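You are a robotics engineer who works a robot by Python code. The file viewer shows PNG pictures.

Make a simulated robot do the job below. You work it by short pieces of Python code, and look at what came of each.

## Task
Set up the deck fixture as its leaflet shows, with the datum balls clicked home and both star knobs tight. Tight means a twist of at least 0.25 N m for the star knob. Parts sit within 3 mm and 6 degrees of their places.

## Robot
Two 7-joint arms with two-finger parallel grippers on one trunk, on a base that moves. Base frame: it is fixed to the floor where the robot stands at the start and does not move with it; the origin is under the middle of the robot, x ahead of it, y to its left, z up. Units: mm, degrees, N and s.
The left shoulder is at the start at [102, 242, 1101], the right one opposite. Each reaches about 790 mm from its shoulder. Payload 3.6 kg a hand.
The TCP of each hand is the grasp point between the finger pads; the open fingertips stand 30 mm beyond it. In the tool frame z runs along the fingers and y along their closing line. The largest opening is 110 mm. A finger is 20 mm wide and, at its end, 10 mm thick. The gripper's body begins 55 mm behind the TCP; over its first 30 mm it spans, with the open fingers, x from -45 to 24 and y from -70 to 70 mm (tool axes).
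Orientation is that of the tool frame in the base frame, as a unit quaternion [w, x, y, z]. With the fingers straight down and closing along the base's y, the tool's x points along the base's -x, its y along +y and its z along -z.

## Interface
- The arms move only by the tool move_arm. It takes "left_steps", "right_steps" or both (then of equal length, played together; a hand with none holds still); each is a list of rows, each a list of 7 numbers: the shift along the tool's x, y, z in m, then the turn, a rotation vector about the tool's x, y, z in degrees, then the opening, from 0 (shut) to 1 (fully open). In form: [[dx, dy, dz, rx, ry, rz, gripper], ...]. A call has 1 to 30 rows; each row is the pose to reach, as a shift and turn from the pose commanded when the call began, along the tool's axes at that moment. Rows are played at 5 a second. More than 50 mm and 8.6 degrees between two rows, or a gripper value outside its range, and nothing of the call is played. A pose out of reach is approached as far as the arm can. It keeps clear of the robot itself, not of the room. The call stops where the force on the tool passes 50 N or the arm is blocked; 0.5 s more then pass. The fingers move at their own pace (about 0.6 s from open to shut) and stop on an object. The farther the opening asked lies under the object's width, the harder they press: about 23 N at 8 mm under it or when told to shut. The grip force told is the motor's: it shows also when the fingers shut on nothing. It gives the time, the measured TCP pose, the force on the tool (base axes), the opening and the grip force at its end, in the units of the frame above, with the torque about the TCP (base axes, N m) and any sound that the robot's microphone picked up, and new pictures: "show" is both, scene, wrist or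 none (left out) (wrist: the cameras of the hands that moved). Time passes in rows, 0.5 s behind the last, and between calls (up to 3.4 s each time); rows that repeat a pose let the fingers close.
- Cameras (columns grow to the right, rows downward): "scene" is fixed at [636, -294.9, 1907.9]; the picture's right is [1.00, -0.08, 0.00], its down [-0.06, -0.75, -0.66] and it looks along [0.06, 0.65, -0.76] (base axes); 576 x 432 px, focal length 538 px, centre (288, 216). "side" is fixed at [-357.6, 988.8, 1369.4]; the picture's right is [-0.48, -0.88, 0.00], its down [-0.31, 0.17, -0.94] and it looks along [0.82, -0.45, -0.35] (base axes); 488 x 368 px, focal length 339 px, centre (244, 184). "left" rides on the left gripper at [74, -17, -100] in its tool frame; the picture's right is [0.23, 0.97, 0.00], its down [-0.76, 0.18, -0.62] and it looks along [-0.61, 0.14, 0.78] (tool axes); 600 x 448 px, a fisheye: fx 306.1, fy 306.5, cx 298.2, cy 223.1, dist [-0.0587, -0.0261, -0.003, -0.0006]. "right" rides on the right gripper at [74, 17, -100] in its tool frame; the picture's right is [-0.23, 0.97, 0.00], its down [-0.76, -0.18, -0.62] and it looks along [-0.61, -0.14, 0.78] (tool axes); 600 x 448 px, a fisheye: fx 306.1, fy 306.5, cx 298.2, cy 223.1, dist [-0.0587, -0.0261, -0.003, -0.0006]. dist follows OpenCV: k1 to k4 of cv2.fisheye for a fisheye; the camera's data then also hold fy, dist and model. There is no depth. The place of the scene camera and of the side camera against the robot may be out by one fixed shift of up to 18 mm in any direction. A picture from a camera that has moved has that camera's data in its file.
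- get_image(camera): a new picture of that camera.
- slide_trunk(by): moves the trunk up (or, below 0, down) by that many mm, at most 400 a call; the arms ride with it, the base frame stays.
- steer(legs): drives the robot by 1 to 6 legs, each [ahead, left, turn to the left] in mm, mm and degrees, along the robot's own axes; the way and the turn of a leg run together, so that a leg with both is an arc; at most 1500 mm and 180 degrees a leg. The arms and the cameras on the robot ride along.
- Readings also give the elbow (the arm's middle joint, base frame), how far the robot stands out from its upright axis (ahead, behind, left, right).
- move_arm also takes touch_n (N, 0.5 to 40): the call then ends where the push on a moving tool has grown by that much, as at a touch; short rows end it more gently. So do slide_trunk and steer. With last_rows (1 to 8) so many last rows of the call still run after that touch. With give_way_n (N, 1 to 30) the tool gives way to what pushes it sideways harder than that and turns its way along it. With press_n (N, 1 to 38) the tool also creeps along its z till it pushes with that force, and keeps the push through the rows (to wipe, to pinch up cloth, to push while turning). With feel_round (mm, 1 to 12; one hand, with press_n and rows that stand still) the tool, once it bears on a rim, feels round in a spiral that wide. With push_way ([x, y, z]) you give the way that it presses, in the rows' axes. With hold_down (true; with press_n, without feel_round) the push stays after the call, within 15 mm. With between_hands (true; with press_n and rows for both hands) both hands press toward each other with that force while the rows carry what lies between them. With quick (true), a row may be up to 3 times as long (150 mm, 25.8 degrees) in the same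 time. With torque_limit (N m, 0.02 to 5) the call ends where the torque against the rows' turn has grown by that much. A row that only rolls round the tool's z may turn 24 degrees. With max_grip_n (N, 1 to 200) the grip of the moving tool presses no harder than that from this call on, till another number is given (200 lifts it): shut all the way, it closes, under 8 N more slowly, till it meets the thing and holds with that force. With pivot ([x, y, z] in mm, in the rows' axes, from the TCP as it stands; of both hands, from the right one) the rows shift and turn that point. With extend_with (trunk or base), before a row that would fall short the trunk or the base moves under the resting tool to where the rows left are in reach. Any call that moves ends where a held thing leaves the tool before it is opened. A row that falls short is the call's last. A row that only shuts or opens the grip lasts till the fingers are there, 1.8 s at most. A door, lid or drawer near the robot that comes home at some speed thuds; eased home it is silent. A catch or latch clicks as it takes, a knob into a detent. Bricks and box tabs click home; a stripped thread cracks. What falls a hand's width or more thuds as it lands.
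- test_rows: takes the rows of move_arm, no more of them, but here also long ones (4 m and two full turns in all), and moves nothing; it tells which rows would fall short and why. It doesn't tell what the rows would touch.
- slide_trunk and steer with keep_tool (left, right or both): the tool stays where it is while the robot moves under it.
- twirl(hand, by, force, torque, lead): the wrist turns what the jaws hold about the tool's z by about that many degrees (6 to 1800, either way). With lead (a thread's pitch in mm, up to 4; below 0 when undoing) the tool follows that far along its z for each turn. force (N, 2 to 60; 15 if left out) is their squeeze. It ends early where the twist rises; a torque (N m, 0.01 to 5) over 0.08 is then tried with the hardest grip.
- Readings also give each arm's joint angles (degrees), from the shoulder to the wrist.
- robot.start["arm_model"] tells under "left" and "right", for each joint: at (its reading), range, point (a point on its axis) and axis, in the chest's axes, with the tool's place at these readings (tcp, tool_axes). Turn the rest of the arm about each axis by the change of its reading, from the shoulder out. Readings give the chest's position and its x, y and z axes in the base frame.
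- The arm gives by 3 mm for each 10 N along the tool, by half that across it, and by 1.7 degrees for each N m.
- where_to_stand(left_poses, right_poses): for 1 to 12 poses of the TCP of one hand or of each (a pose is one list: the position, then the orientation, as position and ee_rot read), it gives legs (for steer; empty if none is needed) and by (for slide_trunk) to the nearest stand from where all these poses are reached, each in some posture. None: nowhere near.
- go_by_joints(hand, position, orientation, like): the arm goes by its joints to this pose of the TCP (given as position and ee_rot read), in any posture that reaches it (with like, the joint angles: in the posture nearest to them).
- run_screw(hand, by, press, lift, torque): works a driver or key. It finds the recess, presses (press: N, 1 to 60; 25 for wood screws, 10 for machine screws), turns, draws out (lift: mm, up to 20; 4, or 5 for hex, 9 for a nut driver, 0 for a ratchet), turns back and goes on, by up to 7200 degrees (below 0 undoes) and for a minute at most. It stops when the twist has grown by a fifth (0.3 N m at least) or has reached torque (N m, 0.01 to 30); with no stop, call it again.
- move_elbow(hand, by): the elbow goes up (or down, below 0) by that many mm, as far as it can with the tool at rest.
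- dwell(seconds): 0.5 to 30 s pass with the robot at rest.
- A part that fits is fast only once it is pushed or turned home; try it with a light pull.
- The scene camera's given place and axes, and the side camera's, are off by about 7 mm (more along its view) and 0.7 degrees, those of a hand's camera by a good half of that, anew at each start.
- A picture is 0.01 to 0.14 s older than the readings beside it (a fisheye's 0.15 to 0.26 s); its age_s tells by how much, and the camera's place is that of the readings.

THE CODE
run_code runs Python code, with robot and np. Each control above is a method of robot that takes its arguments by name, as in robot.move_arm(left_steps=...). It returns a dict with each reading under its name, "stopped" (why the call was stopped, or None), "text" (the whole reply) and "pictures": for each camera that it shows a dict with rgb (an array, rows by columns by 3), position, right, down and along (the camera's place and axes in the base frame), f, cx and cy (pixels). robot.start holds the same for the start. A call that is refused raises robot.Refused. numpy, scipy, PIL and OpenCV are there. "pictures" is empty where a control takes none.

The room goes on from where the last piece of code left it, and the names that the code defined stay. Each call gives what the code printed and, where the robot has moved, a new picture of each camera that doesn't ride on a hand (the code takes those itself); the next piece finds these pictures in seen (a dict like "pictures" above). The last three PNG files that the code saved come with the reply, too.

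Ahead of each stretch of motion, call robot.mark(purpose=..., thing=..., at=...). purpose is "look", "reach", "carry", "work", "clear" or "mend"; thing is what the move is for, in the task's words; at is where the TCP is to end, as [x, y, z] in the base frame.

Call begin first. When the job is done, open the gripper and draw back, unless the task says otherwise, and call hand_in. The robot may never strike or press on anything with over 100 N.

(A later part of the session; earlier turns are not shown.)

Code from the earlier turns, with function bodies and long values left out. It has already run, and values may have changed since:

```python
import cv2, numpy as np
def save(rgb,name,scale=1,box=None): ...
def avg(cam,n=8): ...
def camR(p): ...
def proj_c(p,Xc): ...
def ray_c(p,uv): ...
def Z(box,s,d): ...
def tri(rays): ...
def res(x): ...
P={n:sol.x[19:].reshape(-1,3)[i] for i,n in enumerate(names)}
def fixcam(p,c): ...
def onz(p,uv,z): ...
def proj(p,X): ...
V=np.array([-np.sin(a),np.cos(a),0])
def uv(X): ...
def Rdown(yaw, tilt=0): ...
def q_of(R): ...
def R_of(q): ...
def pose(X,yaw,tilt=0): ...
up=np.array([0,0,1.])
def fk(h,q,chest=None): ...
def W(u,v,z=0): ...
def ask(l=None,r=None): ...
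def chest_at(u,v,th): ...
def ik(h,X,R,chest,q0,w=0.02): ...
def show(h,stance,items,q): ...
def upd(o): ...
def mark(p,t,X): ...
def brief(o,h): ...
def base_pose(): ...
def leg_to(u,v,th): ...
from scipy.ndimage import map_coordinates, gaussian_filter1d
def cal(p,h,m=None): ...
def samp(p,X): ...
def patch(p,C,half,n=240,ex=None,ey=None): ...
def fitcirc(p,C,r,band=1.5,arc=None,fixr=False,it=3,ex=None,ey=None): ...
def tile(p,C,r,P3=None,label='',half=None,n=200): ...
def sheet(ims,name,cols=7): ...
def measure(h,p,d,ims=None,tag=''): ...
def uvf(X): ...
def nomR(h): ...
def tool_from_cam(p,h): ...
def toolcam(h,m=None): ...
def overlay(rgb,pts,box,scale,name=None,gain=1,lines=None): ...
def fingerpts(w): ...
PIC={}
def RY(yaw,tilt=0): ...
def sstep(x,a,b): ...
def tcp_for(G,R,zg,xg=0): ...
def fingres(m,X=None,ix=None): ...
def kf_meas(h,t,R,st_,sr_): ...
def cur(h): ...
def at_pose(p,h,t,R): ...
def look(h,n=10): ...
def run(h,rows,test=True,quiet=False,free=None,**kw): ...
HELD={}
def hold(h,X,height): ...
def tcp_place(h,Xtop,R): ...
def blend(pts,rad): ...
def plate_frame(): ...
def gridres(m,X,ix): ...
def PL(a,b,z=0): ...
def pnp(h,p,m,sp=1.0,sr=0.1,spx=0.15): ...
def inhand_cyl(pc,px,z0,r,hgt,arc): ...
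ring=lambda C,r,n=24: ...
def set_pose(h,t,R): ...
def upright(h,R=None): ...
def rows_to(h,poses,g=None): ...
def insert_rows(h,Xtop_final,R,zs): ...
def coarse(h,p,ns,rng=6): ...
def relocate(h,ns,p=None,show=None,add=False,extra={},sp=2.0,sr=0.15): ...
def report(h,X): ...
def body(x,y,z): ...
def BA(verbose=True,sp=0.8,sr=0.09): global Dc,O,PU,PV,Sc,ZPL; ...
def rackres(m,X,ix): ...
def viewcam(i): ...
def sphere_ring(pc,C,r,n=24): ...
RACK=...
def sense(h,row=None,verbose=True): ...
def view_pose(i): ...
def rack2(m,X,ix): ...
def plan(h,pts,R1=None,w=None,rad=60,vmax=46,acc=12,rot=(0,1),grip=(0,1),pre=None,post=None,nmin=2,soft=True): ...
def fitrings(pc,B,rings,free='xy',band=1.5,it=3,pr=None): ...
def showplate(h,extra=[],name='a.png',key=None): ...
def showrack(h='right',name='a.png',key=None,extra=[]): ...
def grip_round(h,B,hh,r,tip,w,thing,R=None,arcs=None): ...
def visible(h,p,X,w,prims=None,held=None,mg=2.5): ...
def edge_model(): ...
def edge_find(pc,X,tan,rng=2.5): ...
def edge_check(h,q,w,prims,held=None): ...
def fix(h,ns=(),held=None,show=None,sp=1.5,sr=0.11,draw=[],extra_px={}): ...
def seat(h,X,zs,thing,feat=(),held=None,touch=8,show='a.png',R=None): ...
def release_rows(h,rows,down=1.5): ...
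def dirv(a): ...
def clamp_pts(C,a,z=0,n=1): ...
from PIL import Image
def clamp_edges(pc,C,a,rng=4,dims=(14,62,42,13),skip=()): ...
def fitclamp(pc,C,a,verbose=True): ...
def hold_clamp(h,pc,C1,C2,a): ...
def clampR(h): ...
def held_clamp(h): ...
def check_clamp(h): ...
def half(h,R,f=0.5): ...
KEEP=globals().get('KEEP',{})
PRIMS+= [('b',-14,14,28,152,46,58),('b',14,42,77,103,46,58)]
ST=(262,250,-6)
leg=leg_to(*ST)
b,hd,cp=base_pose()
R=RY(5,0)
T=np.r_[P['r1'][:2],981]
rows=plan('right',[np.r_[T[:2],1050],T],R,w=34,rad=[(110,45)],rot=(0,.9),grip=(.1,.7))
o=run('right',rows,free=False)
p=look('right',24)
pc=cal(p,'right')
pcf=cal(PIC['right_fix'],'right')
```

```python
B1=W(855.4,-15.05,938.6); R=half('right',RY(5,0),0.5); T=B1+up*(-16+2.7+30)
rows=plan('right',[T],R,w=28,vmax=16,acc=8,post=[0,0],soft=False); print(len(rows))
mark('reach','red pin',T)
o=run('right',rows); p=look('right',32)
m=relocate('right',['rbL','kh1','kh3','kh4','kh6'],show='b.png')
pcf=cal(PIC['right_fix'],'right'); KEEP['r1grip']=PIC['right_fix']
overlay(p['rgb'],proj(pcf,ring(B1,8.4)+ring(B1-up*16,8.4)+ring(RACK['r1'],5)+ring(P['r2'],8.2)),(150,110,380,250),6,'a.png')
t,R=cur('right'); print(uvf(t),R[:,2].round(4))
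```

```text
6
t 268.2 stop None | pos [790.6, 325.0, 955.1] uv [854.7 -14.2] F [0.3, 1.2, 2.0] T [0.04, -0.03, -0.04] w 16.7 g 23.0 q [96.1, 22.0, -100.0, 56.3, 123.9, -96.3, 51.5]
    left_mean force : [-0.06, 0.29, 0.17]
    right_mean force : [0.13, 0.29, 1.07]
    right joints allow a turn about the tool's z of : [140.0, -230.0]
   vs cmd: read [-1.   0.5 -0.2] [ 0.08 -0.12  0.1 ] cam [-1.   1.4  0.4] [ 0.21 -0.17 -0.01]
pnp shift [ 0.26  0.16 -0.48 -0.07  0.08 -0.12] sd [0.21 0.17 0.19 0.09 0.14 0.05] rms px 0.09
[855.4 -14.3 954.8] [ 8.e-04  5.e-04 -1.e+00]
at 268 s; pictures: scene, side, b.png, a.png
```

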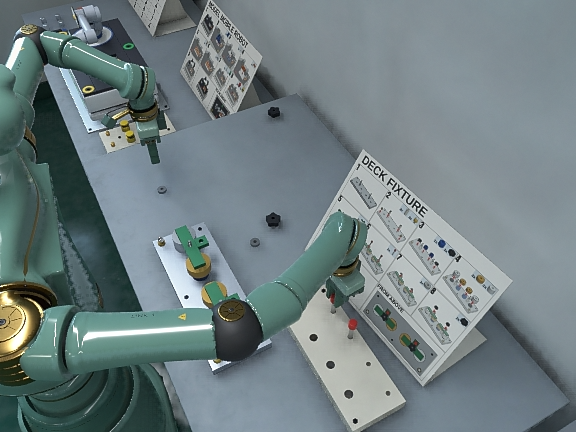

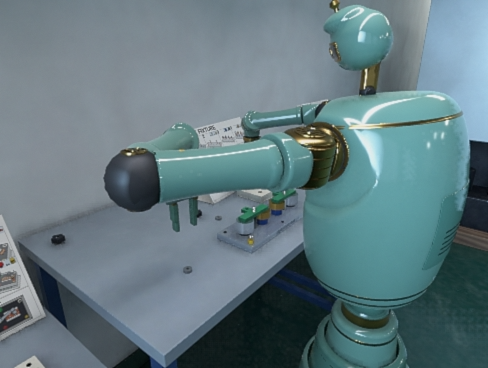

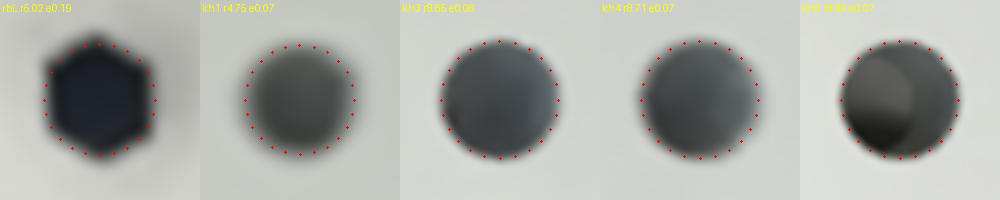

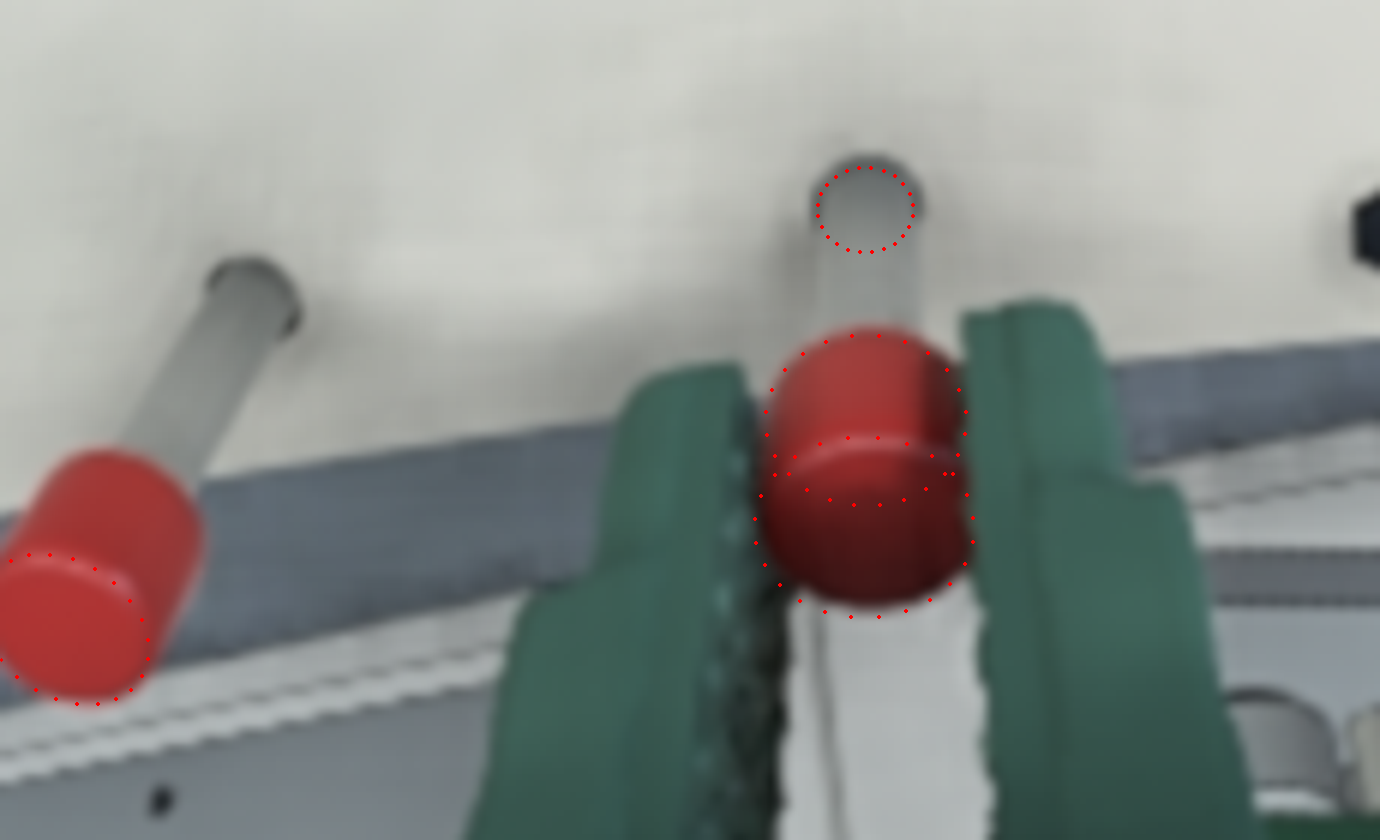

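```python
Bt,dr,e=fitrings(pcf,B1,[(0,8.2,-45,45)],'xy',band=2); print(uvf(Bt),e)
Bb,dr,e=fitrings(pcf,B1-up*16,[(0,8.4,125,235)],'xy',band=2); print(uvf(Bb),e)
Bm=(Bt+Bb+up*16)/2; hold('right',Bm,88)
t0,R0=cur('right'); R=upright('right',RY(10,0)); X=PL(28,90,58+9+88); T=tcp_place('right',X,R); print(uvf(T))
rows=plan('right',[t0+up*112,T+up*26,T],R,rad=[(72,70),(70,20)],rot=(.2,.9)); print(len(rows))
mark('carry','red pin',T)
o=run('right',rows); p=look('right',32); KEEP['pinLhover']=p
showplate('right',ring(PL(28,90,58),5.6))
```

```text
[854.9 -14.3 938.6] 0.04
[854.9 -14.4 922.6] 0.052
held top in tool [ 0.49  0.04 16.24]
[ 663.8  264.7 1042.8]
18
t 271.9 stop None | pos [503.7, 506.2, 1044.1] uv [662.8 265.7] F [-0.1, 0.8, -0.9] T [-0.03, -0.01, 0.02] w 16.7 g 23.1 q [116.5, 1.9, -103.5, 95.9, 134.5, -90.5, 99.5]
    right joints allow a turn about the tool's z of : [100.0, -310.0]
   vs cmd: read [-1.3  0.5  1.3] [ 0.11 -0.03  0.31] cam [-1.7 -0.2  1. ] [ 0.14 -0.1   0.23]
at 272 s; pictures: scene, side, a.png
```

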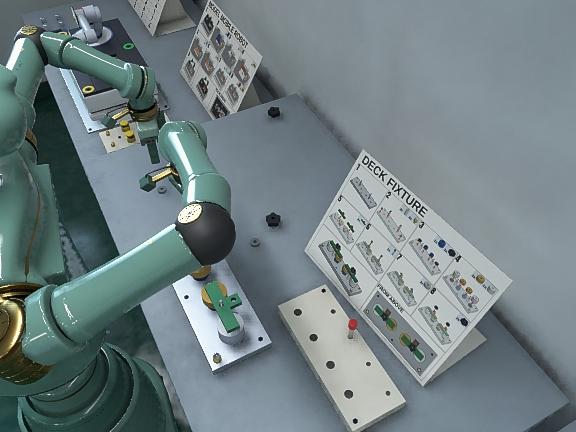

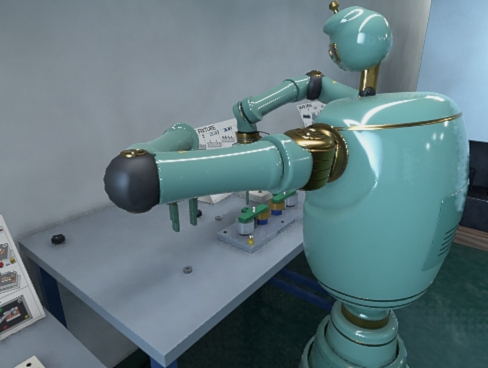

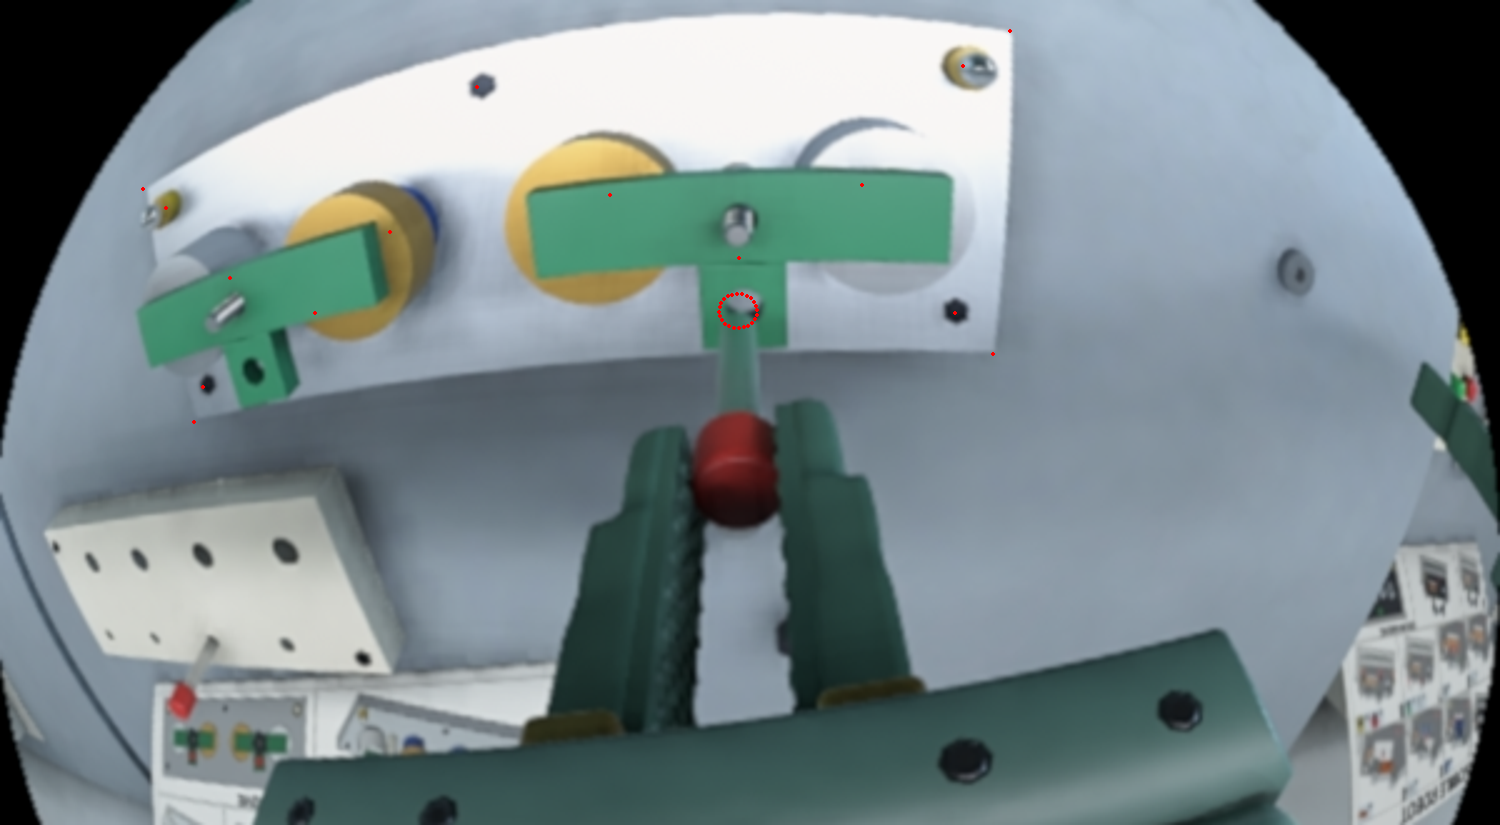

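```python
def held_pin(D,hz,mg):
    rr=np.linalg.norm(D-hz[...,None]*HELD['right']['ax'],axis=-1)
    return ((rr<8.5+mg)&(hz>-16-mg)&(hz<mg))|((rr<5+mg)&(hz>-90-mg)&(hz<0))
p=look('right',64); KEEP['pinLhover']=p
pcf=fix('right',('boF','boBL','boBR','tL'),held=held_pin,show='b.png')
top,bot=report('right',PL(28,90,58)); t,R=cur('right'); ax=R@HELD['right']['ax']
im=overlay(p['rgb'],[],(270,75,325,180),12,'c.png',gain=1.2)
im2=overlay(p['rgb'],proj(pcf,ring(PL(28,90,58),5.7)+ring(top-ax*88,5)+ring(top-ax*16,8.4)+ring(P['tL'],3.3)+clamp_pts(PL(0,90,58),0)),(270,75,325,180),12,gain=1.2)
S=Image.new('RGB',(im.width*2,im.height)); S.paste(im,(0,0)); S.paste(im2,(im.width,0)); S.save('c.png')
```

```text
fix shift [-0.16 -1.19  2.35 -0.03 -0.11  0.  ] sd [0.29 0.21 0.21] {'F': (65, -0.0), 'B': (57, -0.07), 'L': (27, -0.01), 'R': (6, 0.1)} {'boF': 0.17, 'boBL': 0.26, 'boBR': 0.05, 'tL': 0.06}
axis [-0.0032 -0.0016  1.    ] bottom [-1.3 -0.4 12.3] top [ -1.6  -0.4 100.3]
at 272 s; pictures: b.png, c.png
```

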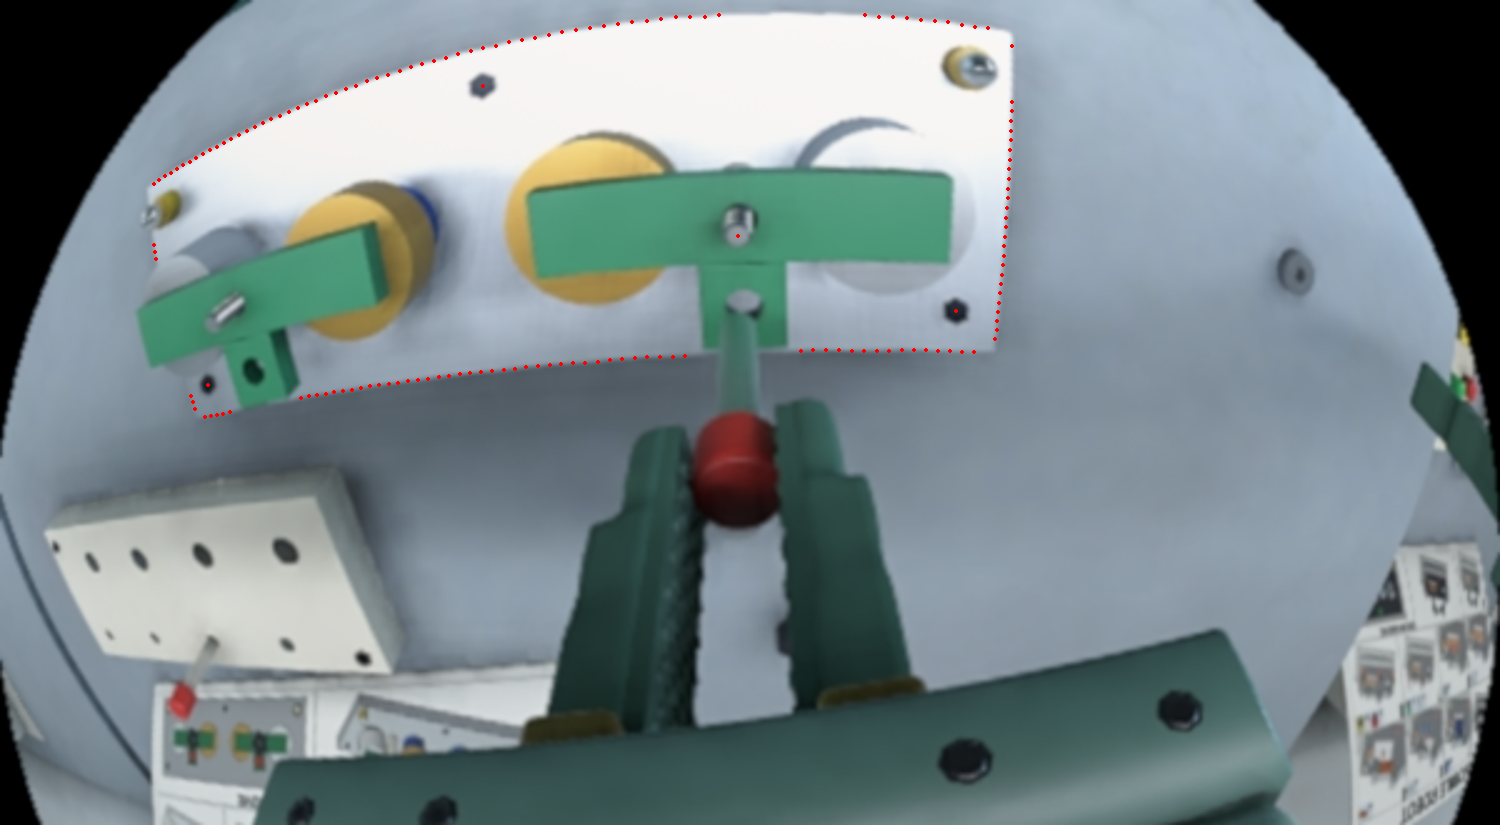

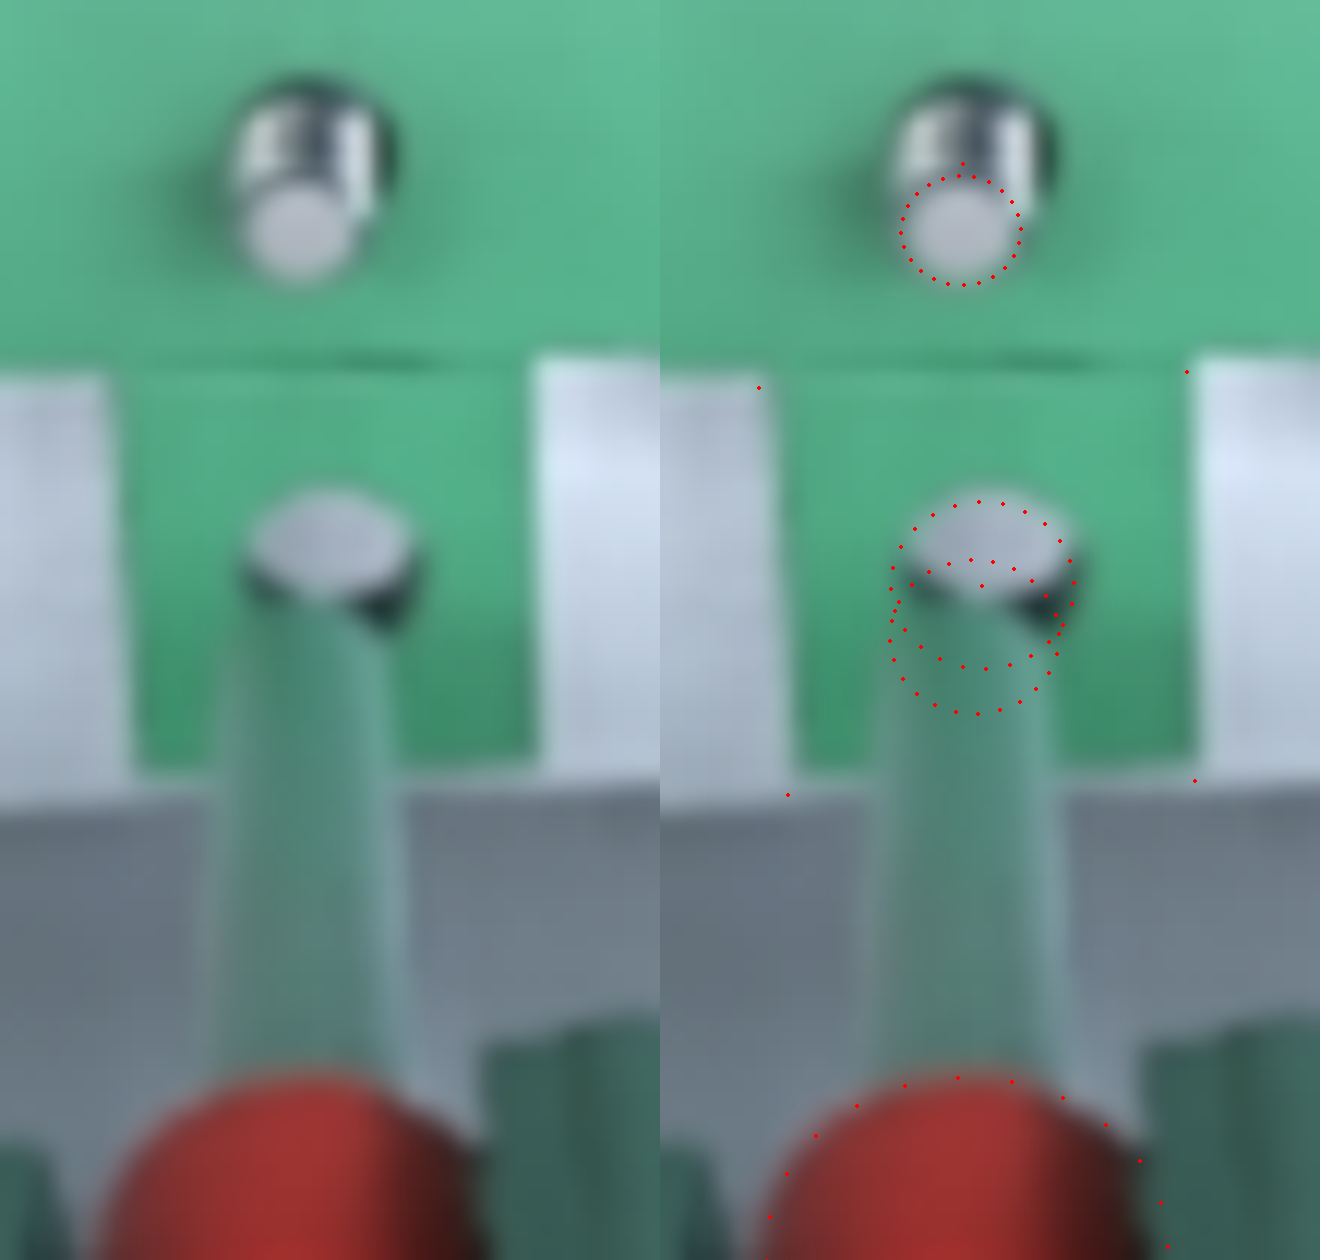

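```python
def shaft_offsets(pc,top,ax,ds,r=5,band=2.2):
    out=[]
    for d in ds:
        C=top-ax*d; v=C-pc['position']; e=np.cross(ax,v); e/=np.linalg.norm(e); res=[]
        for sg in(-1,1):
            rr=r+np.linspace(-band,band,61); I=samp(pc,C+sg*e*rr[None,:,None]+ax*np.array([-2,0,2])[:,None,None]).mean(0)
            G=np.linalg.norm(gaussian_filter1d(I,3,axis=0,order=1,mode='nearest'),axis=1); j=G.argmax(); res.append((sg*rr[j],G[j]))
        out.append((d,round((res[0][0]+res[1][0])/2,2),round((res[1][0]-res[0][0])/2,2),round(min(res[0][1],res[1][1]),2)))
    print('e',uvf(e*100)); return np.array(out)
print(shaft_offsets(pcf,top,ax,np.arange(36,86,4)))
def clamp_pose(pc,b,z=57.7,skip=()):
    C=PL(0,b,z); E=clamp_edges(pc,C,0.03,rng=2.5,skip=skip)
    for k,Y in E.items():
        i=0 if k in('back','f1','f2','tend') else 1; c=np.polyfit(Y[:,1-i],Y[:,i],1)
        print('  ',k,len(Y),'median',np.median(Y[:,i]).round(2),'slope deg',np.degrees(c[0]).round(2),'rms',np.std(Y[:,i]-np.polyval(c,Y[:,1-i])).round(2))
clamp_pose(pcf,90)
```

```text
e [ 5.3 99.9  0. ]
[[36.   -0.48  3.79  1.02]
 [40.   -0.51  3.83  0.9 ]
 [44.   -0.51  3.83  0.97]
 [48.    0.18  4.6   1.03]
 [52.    0.29  4.56  0.97]
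 [56.    0.44  4.41  1.03]
 [60.    0.44  4.41  1.06]
 [64.    0.37  4.49  1.08]
 [68.   -0.4   3.5   0.85]
 [72.   -0.66  5.07  1.3 ]
 [76.   -0.7   5.04  1.27]
 [80.   -0.7   5.04  1.14]
 [84.   -0.81  5.07  0.8 ]]
   back 22 median -14.63 slope deg -0.53 rms 0.44
   f1 10 median 13.19 slope deg 0.36 rms 0.16
   f2 10 median 13.35 slope deg -0.12 rms 0.11
   e1 8 median -61.22 slope deg 0.11 rms 0.06
   e2 8 median 62.54 slope deg -0.33 rms 0.06
   tend 5 median 40.89 slope deg 1.18 rms 0.1
   t1 8 median -12.36 slope deg -0.4 rms 0.12
   t2 8 median 13.41 slope deg -0.23 rms 0.02
at 272 s; pictures: none, as the robot has not moved
```

```python
t,R=cur('right'); tipw=top-ax*84-V*0.7; topw=top-V*0.2
HELD['right']=dict(top=R.T@(topw-t),ax=R.T@((topw-tipw)/np.linalg.norm(topw-tipw)),hgt=84)
def pin_rows(h,b,tab,zs):
    t,R=cur(h); H=HELD[h]; tip=R@(H['top']-H['ax']*H['hgt']); poses=[]
    for z in zs:   # height of the tip over the plate
        f=np.clip((z-10)/40,0,1); poses.append((PL(28+f*tab[0],b+f*tab[1],z)-tip,R))
    return rows_to(h,poses),poses[-1][0]
rows,T=pin_rows('right',90,(-0.45,0.35),[68,63,59,55,50,41,31,21,12,6,2,-2,-6,-10,-13,-16])
mark('carry','red pin',T+up*6)
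o=run('right',rows,touch_n=6)
p=look('right',32); pcf=fix('right',('boF','boBL','tL'),held=held_pin); top,bot=report('right',PL(28,90,0))
overlay(p['rgb'],proj(pcf,ring(PL(28,90,58),5.7)+clamp_pts(PL(0,90,58),0)),(120,0,480,260),4,'a.png')
```

```text
t 276.5 stop stopped in row 16 (right hand): the force on the tool changed by as much as was asked; the commanded pose now lies on the row's line, as far along as the tool got | pos [504.1, 505.7, 960.9] uv [663.  265.1] F [-0.5, -0.2, 1.0] T [0.04, 0.0, 0.0] w 16.7 g 22.6 q [107.1, 0.2, -109.0, 95.3, 121.9, -83.4, 99.4]
    right joints allow a turn about the tool's z of : [110.0, -310.0]
    stopped in row 16 (right hand) : the force on the tool changed by as much as was asked; the commanded pose now lies on the row's line, as far along as the tool got
fix shift [ 2.03 -0.    1.09 -0.38  0.19 -0.02] sd [0.16 0.14 0.16] {'F': (32, -0.07), 'B': (41, -0.06), 'L': (25, 0.01)} {'boF': 0.17, 'boBL': 0.09, 'tL': 0.14}
axis [-0.0014  0.0068  1.    ] bottom [  0.3  -0.4 -10.5] top [ 0.4  0.2 73.5]
at 276 s; pictures: scene, side, a.png
```

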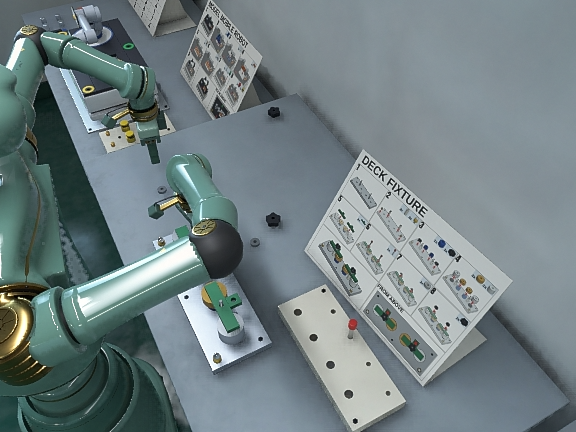

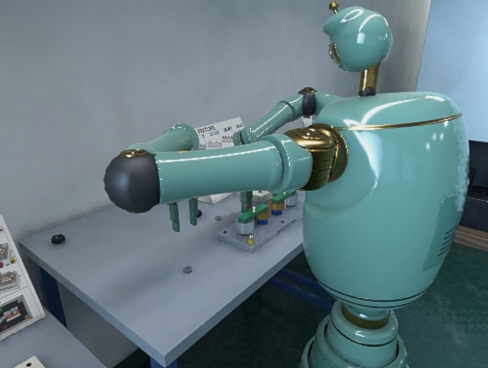

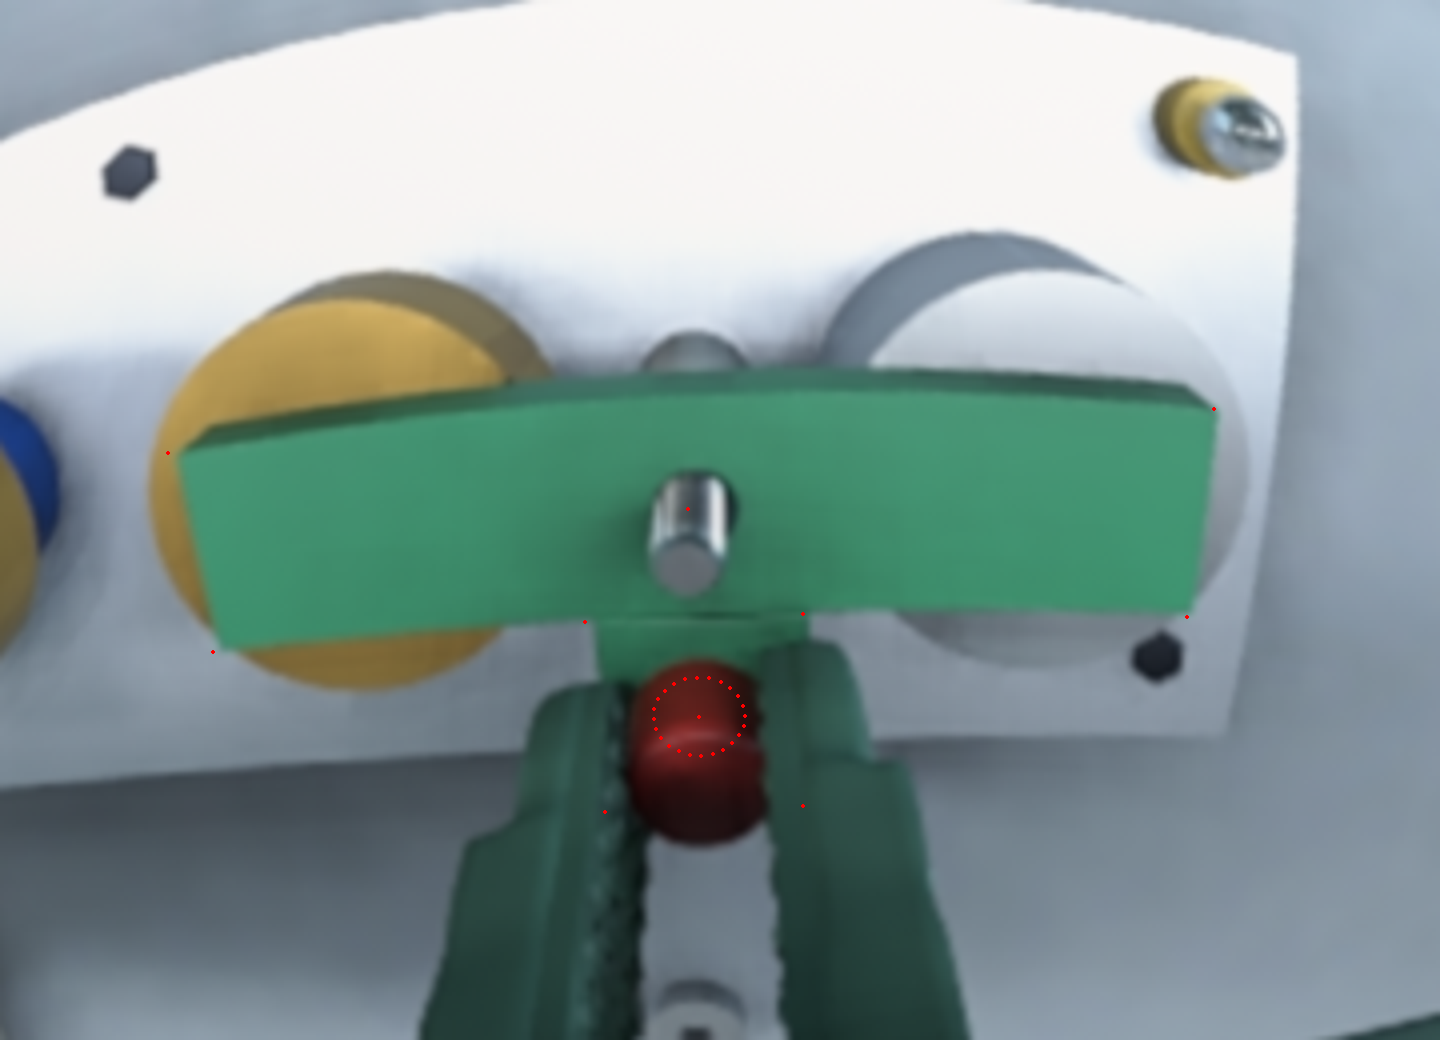

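```python
PRIMS+=[('c',(28,90),8.5,58,74),('c',(28,90),5,0,58)]
R=RY(5,0); T=np.r_[P['r2'][:2],980]; t0,_=cur('right')
rows=release_rows('right',plan('right',[t0+up*58,T+up*40,T],R,w=32,pre=[28],rad=[(28,70),(90,32)],rot=(.2,.9),grip=(.2,.7)),0.3); print(len(rows))
mark('reach','red pin',T)
o=run('right',rows,free=False); p=look('right',32)
m=relocate('right',['rbL','rbR','kh1','kh2','kh3','kh4','kh6'],show='b.png')
pcf=cal(PIC['right_fix'],'right'); KEEP['r2hover']=PIC['right_fix']
Bt,dr,e=fitrings(pcf,P['r2'],[(0,8.2,-60,60)],'xy',band=2); print(uvf(Bt),e)
Bb,dr,e=fitrings(pcf,P['r2']-up*16,[(0,8.4,115,245)],'xy',band=2); print(uvf(Bb),e)
overlay(p['rgb'],proj(pcf,ring(Bt,8.3)+ring(Bb,8.4)+[P[n] for n in('rbL','rbR','kh1','kh2','kh3','kh4','kh5','kh6')]),(0,0,600,330),2.5,'a.png')
```

```text
21
t 280.9 stop None | pos [817.6, 259.6, 978.9] uv [853.6 -85. ] F [0.3, -0.6, 1.3] T [0.01, -0.01, 0.02] w 32.4 g 0.0 q [99.6, 28.6, -101.9, 54.9, 127.9, -98.4, 44.0]
    left_mean force : [-0.04, 0.4, 0.35]
    right_mean force : [0.21, -0.07, -0.1]
    right joints allow a turn about the tool's z of : [140.0, -220.0]
pnp shift [ 0.62 -0.48 -0.02 -0.01  0.13 -0.12] sd [0.28 0.19 0.15 0.09 0.15 0.04] rms px 0.19
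[856.2 -84.6 938.6] 0.293
[855.3 -85.1 922.6] 0.065
at 281 s; pictures: scene, side, b.png, a.png
```

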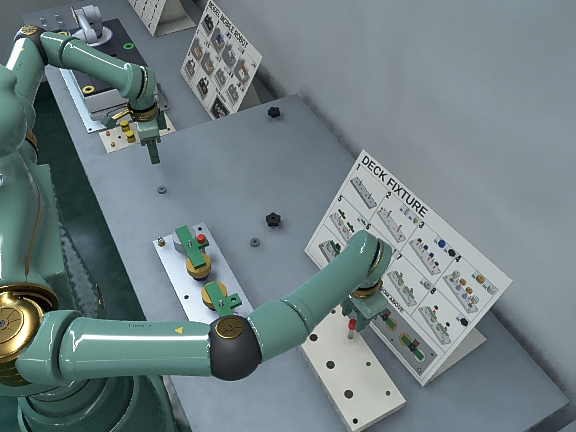

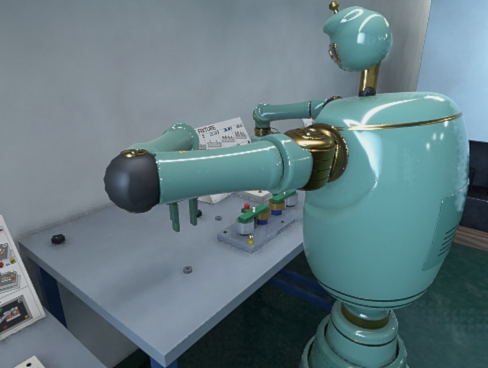

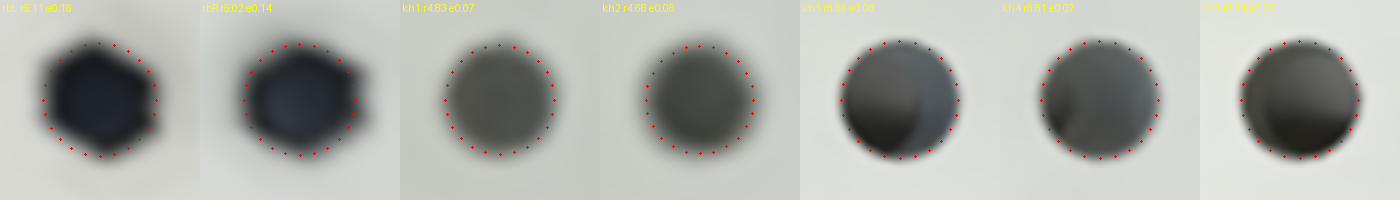

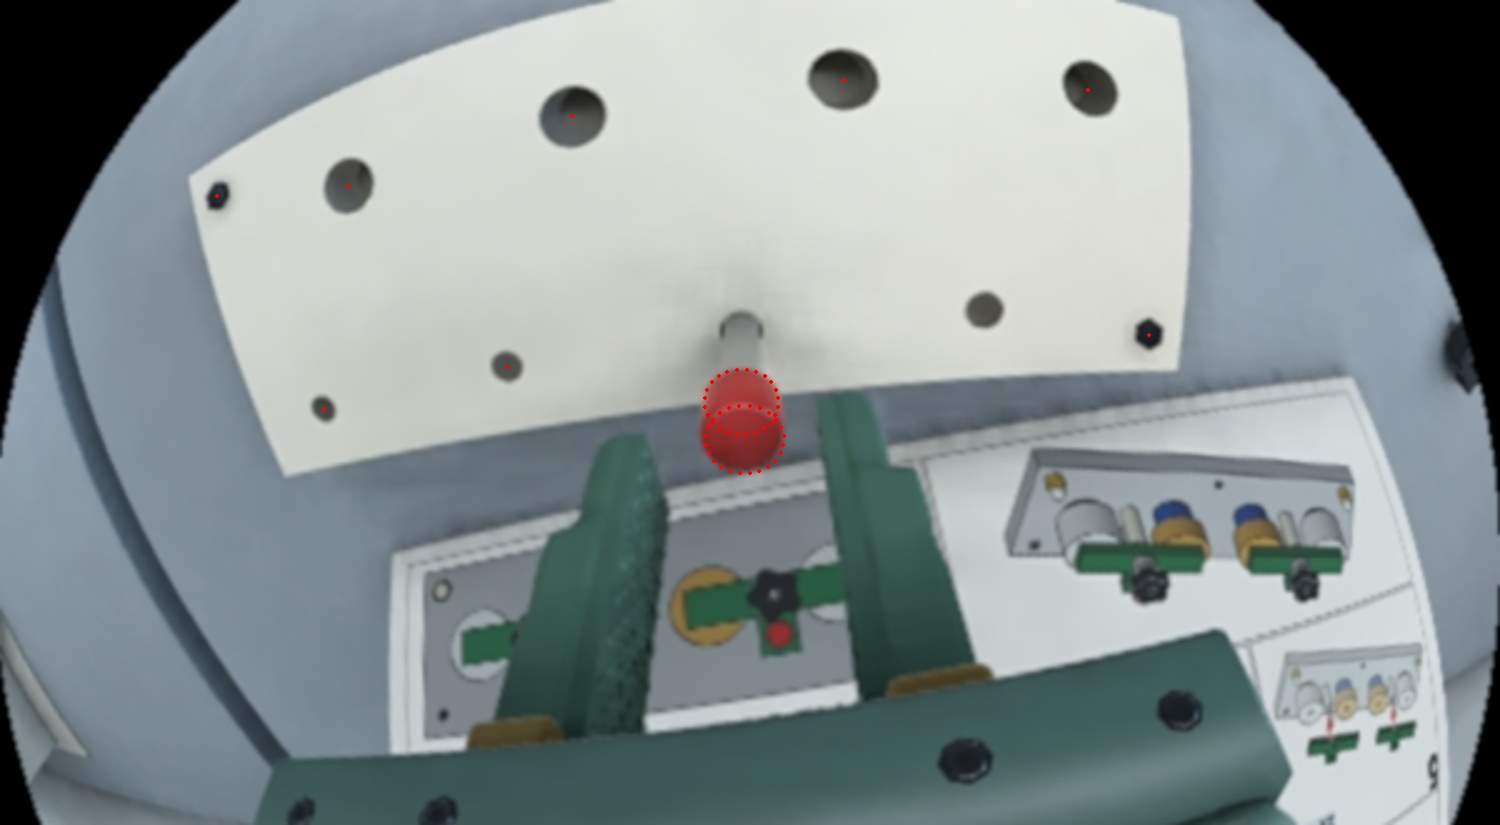

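```python
B1=W(855.35,-85.1,938.6); R=half('right',RY(5,0),0.5); T=B1+up*(-16+2.7+30)
rows=plan('right',[T],R,w=28,vmax=16,acc=8,post=[0,0],soft=False); print(len(rows))
mark('reach','red pin',T)
o=run('right',rows); p=look('right',32)
m=relocate('right',['rbL','rbR','kh1','kh2','kh3','kh4','kh6'])
pcf=cal(PIC['right_fix'],'right'); KEEP['r2grip']=PIC['right_fix']
Bt,dr,e=fitrings(pcf,B1,[(0,8.2,-45,45)],'xy',band=2); print(uvf(Bt),e)
Bb,dr,e=fitrings(pcf,B1-up*16,[(0,8.4,125,235)],'xy',band=2); print(uvf(Bb),e)
overlay(p['rgb'],proj(pcf,ring(Bt,8.2)+ring(Bb,8.4)+ring(RACK['r2'],5)),(220,110,380,250),6,'a.png')
t,R=cur('right'); print(uvf(t),R[:,2].round(4))
```

```text
6
t 282.8 stop None | pos [819.7, 259.8, 957.7] uv [855.6 -85.6] F [-0.7, -0.2, 0.3] T [0.0, 0.02, 0.02] w 16.7 g 22.8 q [97.0, 27.6, -101.6, 52.9, 125.9, -96.0, 42.3]
    left_mean force : [-0.38, 0.08, 0.32]
    right_mean force : [0.14, -0.16, 0.01]
    right joints allow a turn about the tool's z of : [140.0, -220.0]
   vs cmd: read [ 0.4 -0.4  2.4] [ 0.19 -0.07 -0.23] cam [-0.9 -0.1  1. ] [ 0.11 -0.12 -0.13]
pnp shift [ 0.83 -0.47 -0.49 -0.12  0.17 -0.05] sd [0.21 0.15 0.14 0.08 0.14 0.04] rms px 0.18
[855.6 -85.9 938.6] 0.086
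[855.6 -86.  922.6] 0.068
[855.8 -86.  955.8] [-0.0016  0.0013 -1.    ]
at 283 s; pictures: scene, side, a.png
```

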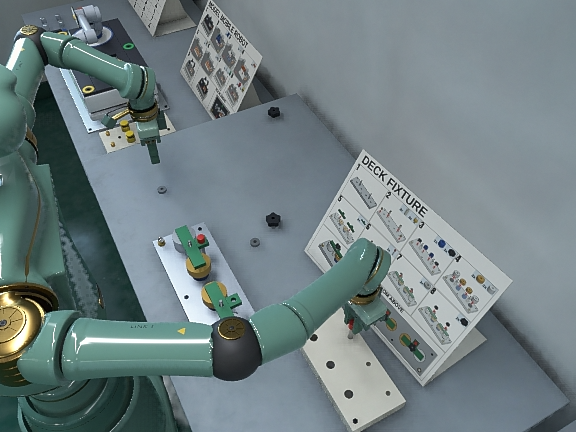

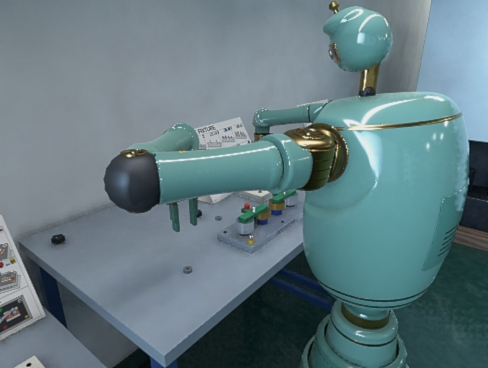

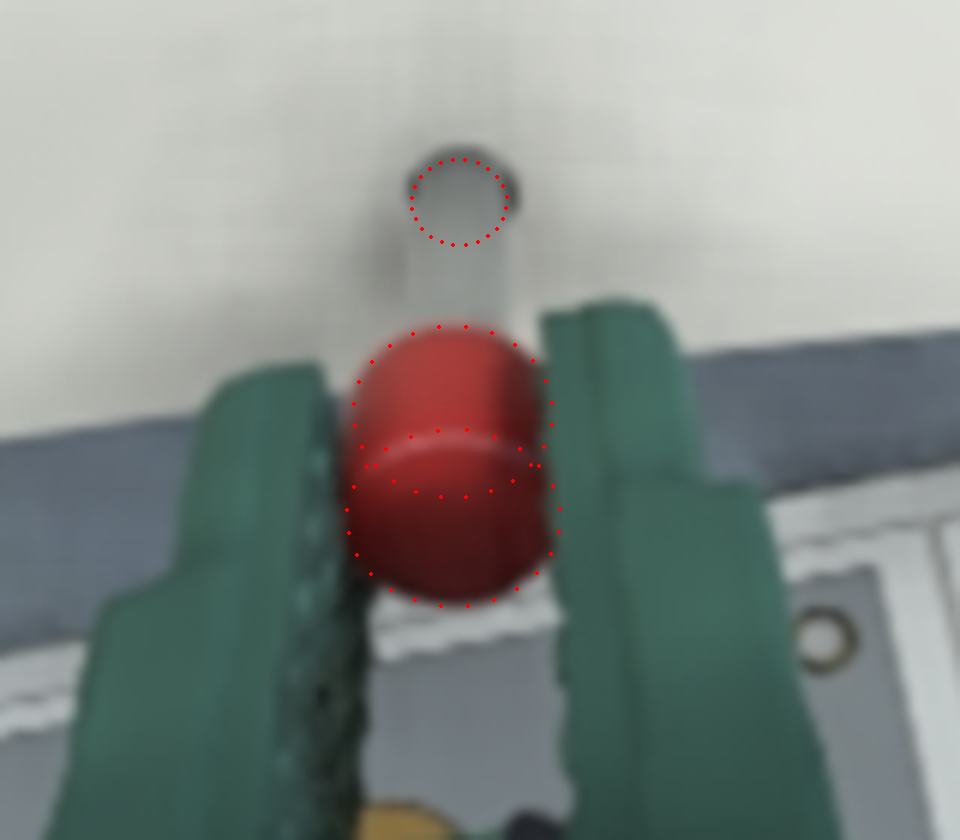

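```python
Bm=(Bt+Bb+up*16)/2; hold('right',Bm,84)
t0,R0=cur('right'); R=upright('right',RY(8,0)); X=PL(28,-90,58+10+84); T=tcp_place('right',X,R); print(uvf(T))
rows=plan('right',[t0+up*108,T+up*24,T],R,rad=[(68,70),(70,18)],rot=(.2,.9)); print(len(rows))
mark('carry','red pin',T)
o=run('right',rows); p=look('right',64); KEEP['pinRhover']=p
pcf=fix('right',('boF','boBL','boBR','tR'),held=held_pin,show='b.png')
top,bot=report('right',PL(28,-90,58)); t,R=cur('right'); ax=R@HELD['right']['ax']
print(shaft_offsets(pcf,top,ax,np.arange(36,86,4))); clamp_pose(pcf,-90)
im=overlay(p['rgb'],[],(270,75,325,180),12,gain=1.2)
im2=overlay(p['rgb'],proj(pcf,ring(PL(28,-90,58),5.7)+ring(top-ax*82,5)+ring(top-ax*16,8.4)+ring(P['tR'],3.3)+clamp_pts(PL(0,-90,58),0)),(270,75,325,180),12,gain=1.2)
S=Image.new('RGB',(im.width*2,im.height)); S.paste(im,(0,0)); S.paste(im2,(im.width,0)); S.save('c.png')
```

```text
held top in tool [ 0.17 -0.02 17.21]
[ 663.6   84.7 1040.8]
16
t 286.1 stop None | pos [576.0, 340.2, 1041.3] uv [663.6  84.6] F [-0.8, -0.1, 0.1] T [0.01, 0.01, -0.02] w 16.7 g 23.1 q [115.9, 33.8, -106.2, 115.1, 129.5, -93.6, 91.5]
    right joints allow a turn about the tool's z of : [110.0, -310.0]
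   vs cmd: read [-0.  -0.1  0.5] [ 0.15 -0.03 -0.09] cam [-1.2  0.8 -0.9] [ 0.15 -0.02 -0.14]
fix shift [ 0.09  0.58  1.22 -0.   -0.33  0.06] sd [0.34 0.19 0.22] {'F': (47, -0.01), 'B': (52, 0.0), 'L': (3, 0.06), 'R': (27, -0.0)} {'boF': 0.13, 'boBL': 0.24, 'boBR': 0.26, 'tR': 0.07}
axis [-0.0061 -0.0023  1.    ] bottom [ 0.7  0.8 11.2] top [ 0.1  0.9 95.2]
e [ 9.  99.6  0. ]
[[ 3.60e+01  1.80e-01  4.30e+00  1.06e+00]
 [ 4.00e+01  3.70e-01  4.12e+00  1.12e+00]
 [ 4.40e+01  4.00e-01  4.08e+00  1.18e+00]
 [ 4.80e+01  3.70e-01  4.12e+00  1.21e+00]
 [ 5.20e+01  3.30e-01  4.08e+00  1.24e+00]
 [ 5.60e+01  1.80e-01  3.86e+00  1.27e+00]
 [ 6.00e+01  4.00e-02  3.79e+00  1.38e+00]
 [ 6.40e+01  7.00e-02  3.75e+00  1.20e+00]
 [ 6.80e+01 -4.80e-01  4.23e+00  8.40e-01]
 [ 7.20e+01  4.40e-01  5.07e+00  9.50e-01]
 [ 7.60e+01  4.00e-01  5.11e+00  8.20e-01]
 [ 8.00e+01  4.80e-01  5.11e+00  6.90e-01]
 [ 8.40e+01 -7.00e-01  4.01e+00  2.90e-01]]
   back 30 median -15.52 slope deg -0.08 rms 0.04
   f1 10 median 13.92 slope deg -0.16 rms 0.12
   f2 10 median 13.53 slope deg -0.23 rms 0.11
   e1 8 median -61.53 slope deg -0.38 rms 0.08
   e2 8 median 62.11 slope deg -0.02 rms 0.08
   tend 4 median 41.25 slope deg 1.19 rms 0.06
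   t1 8 median -12.49 slope deg 0.76 rms 0.09
   t2 8 median 13.22 slope deg 0.42 rms 0.1
at 286 s; pictures: scene, side, b.png, c.png
```

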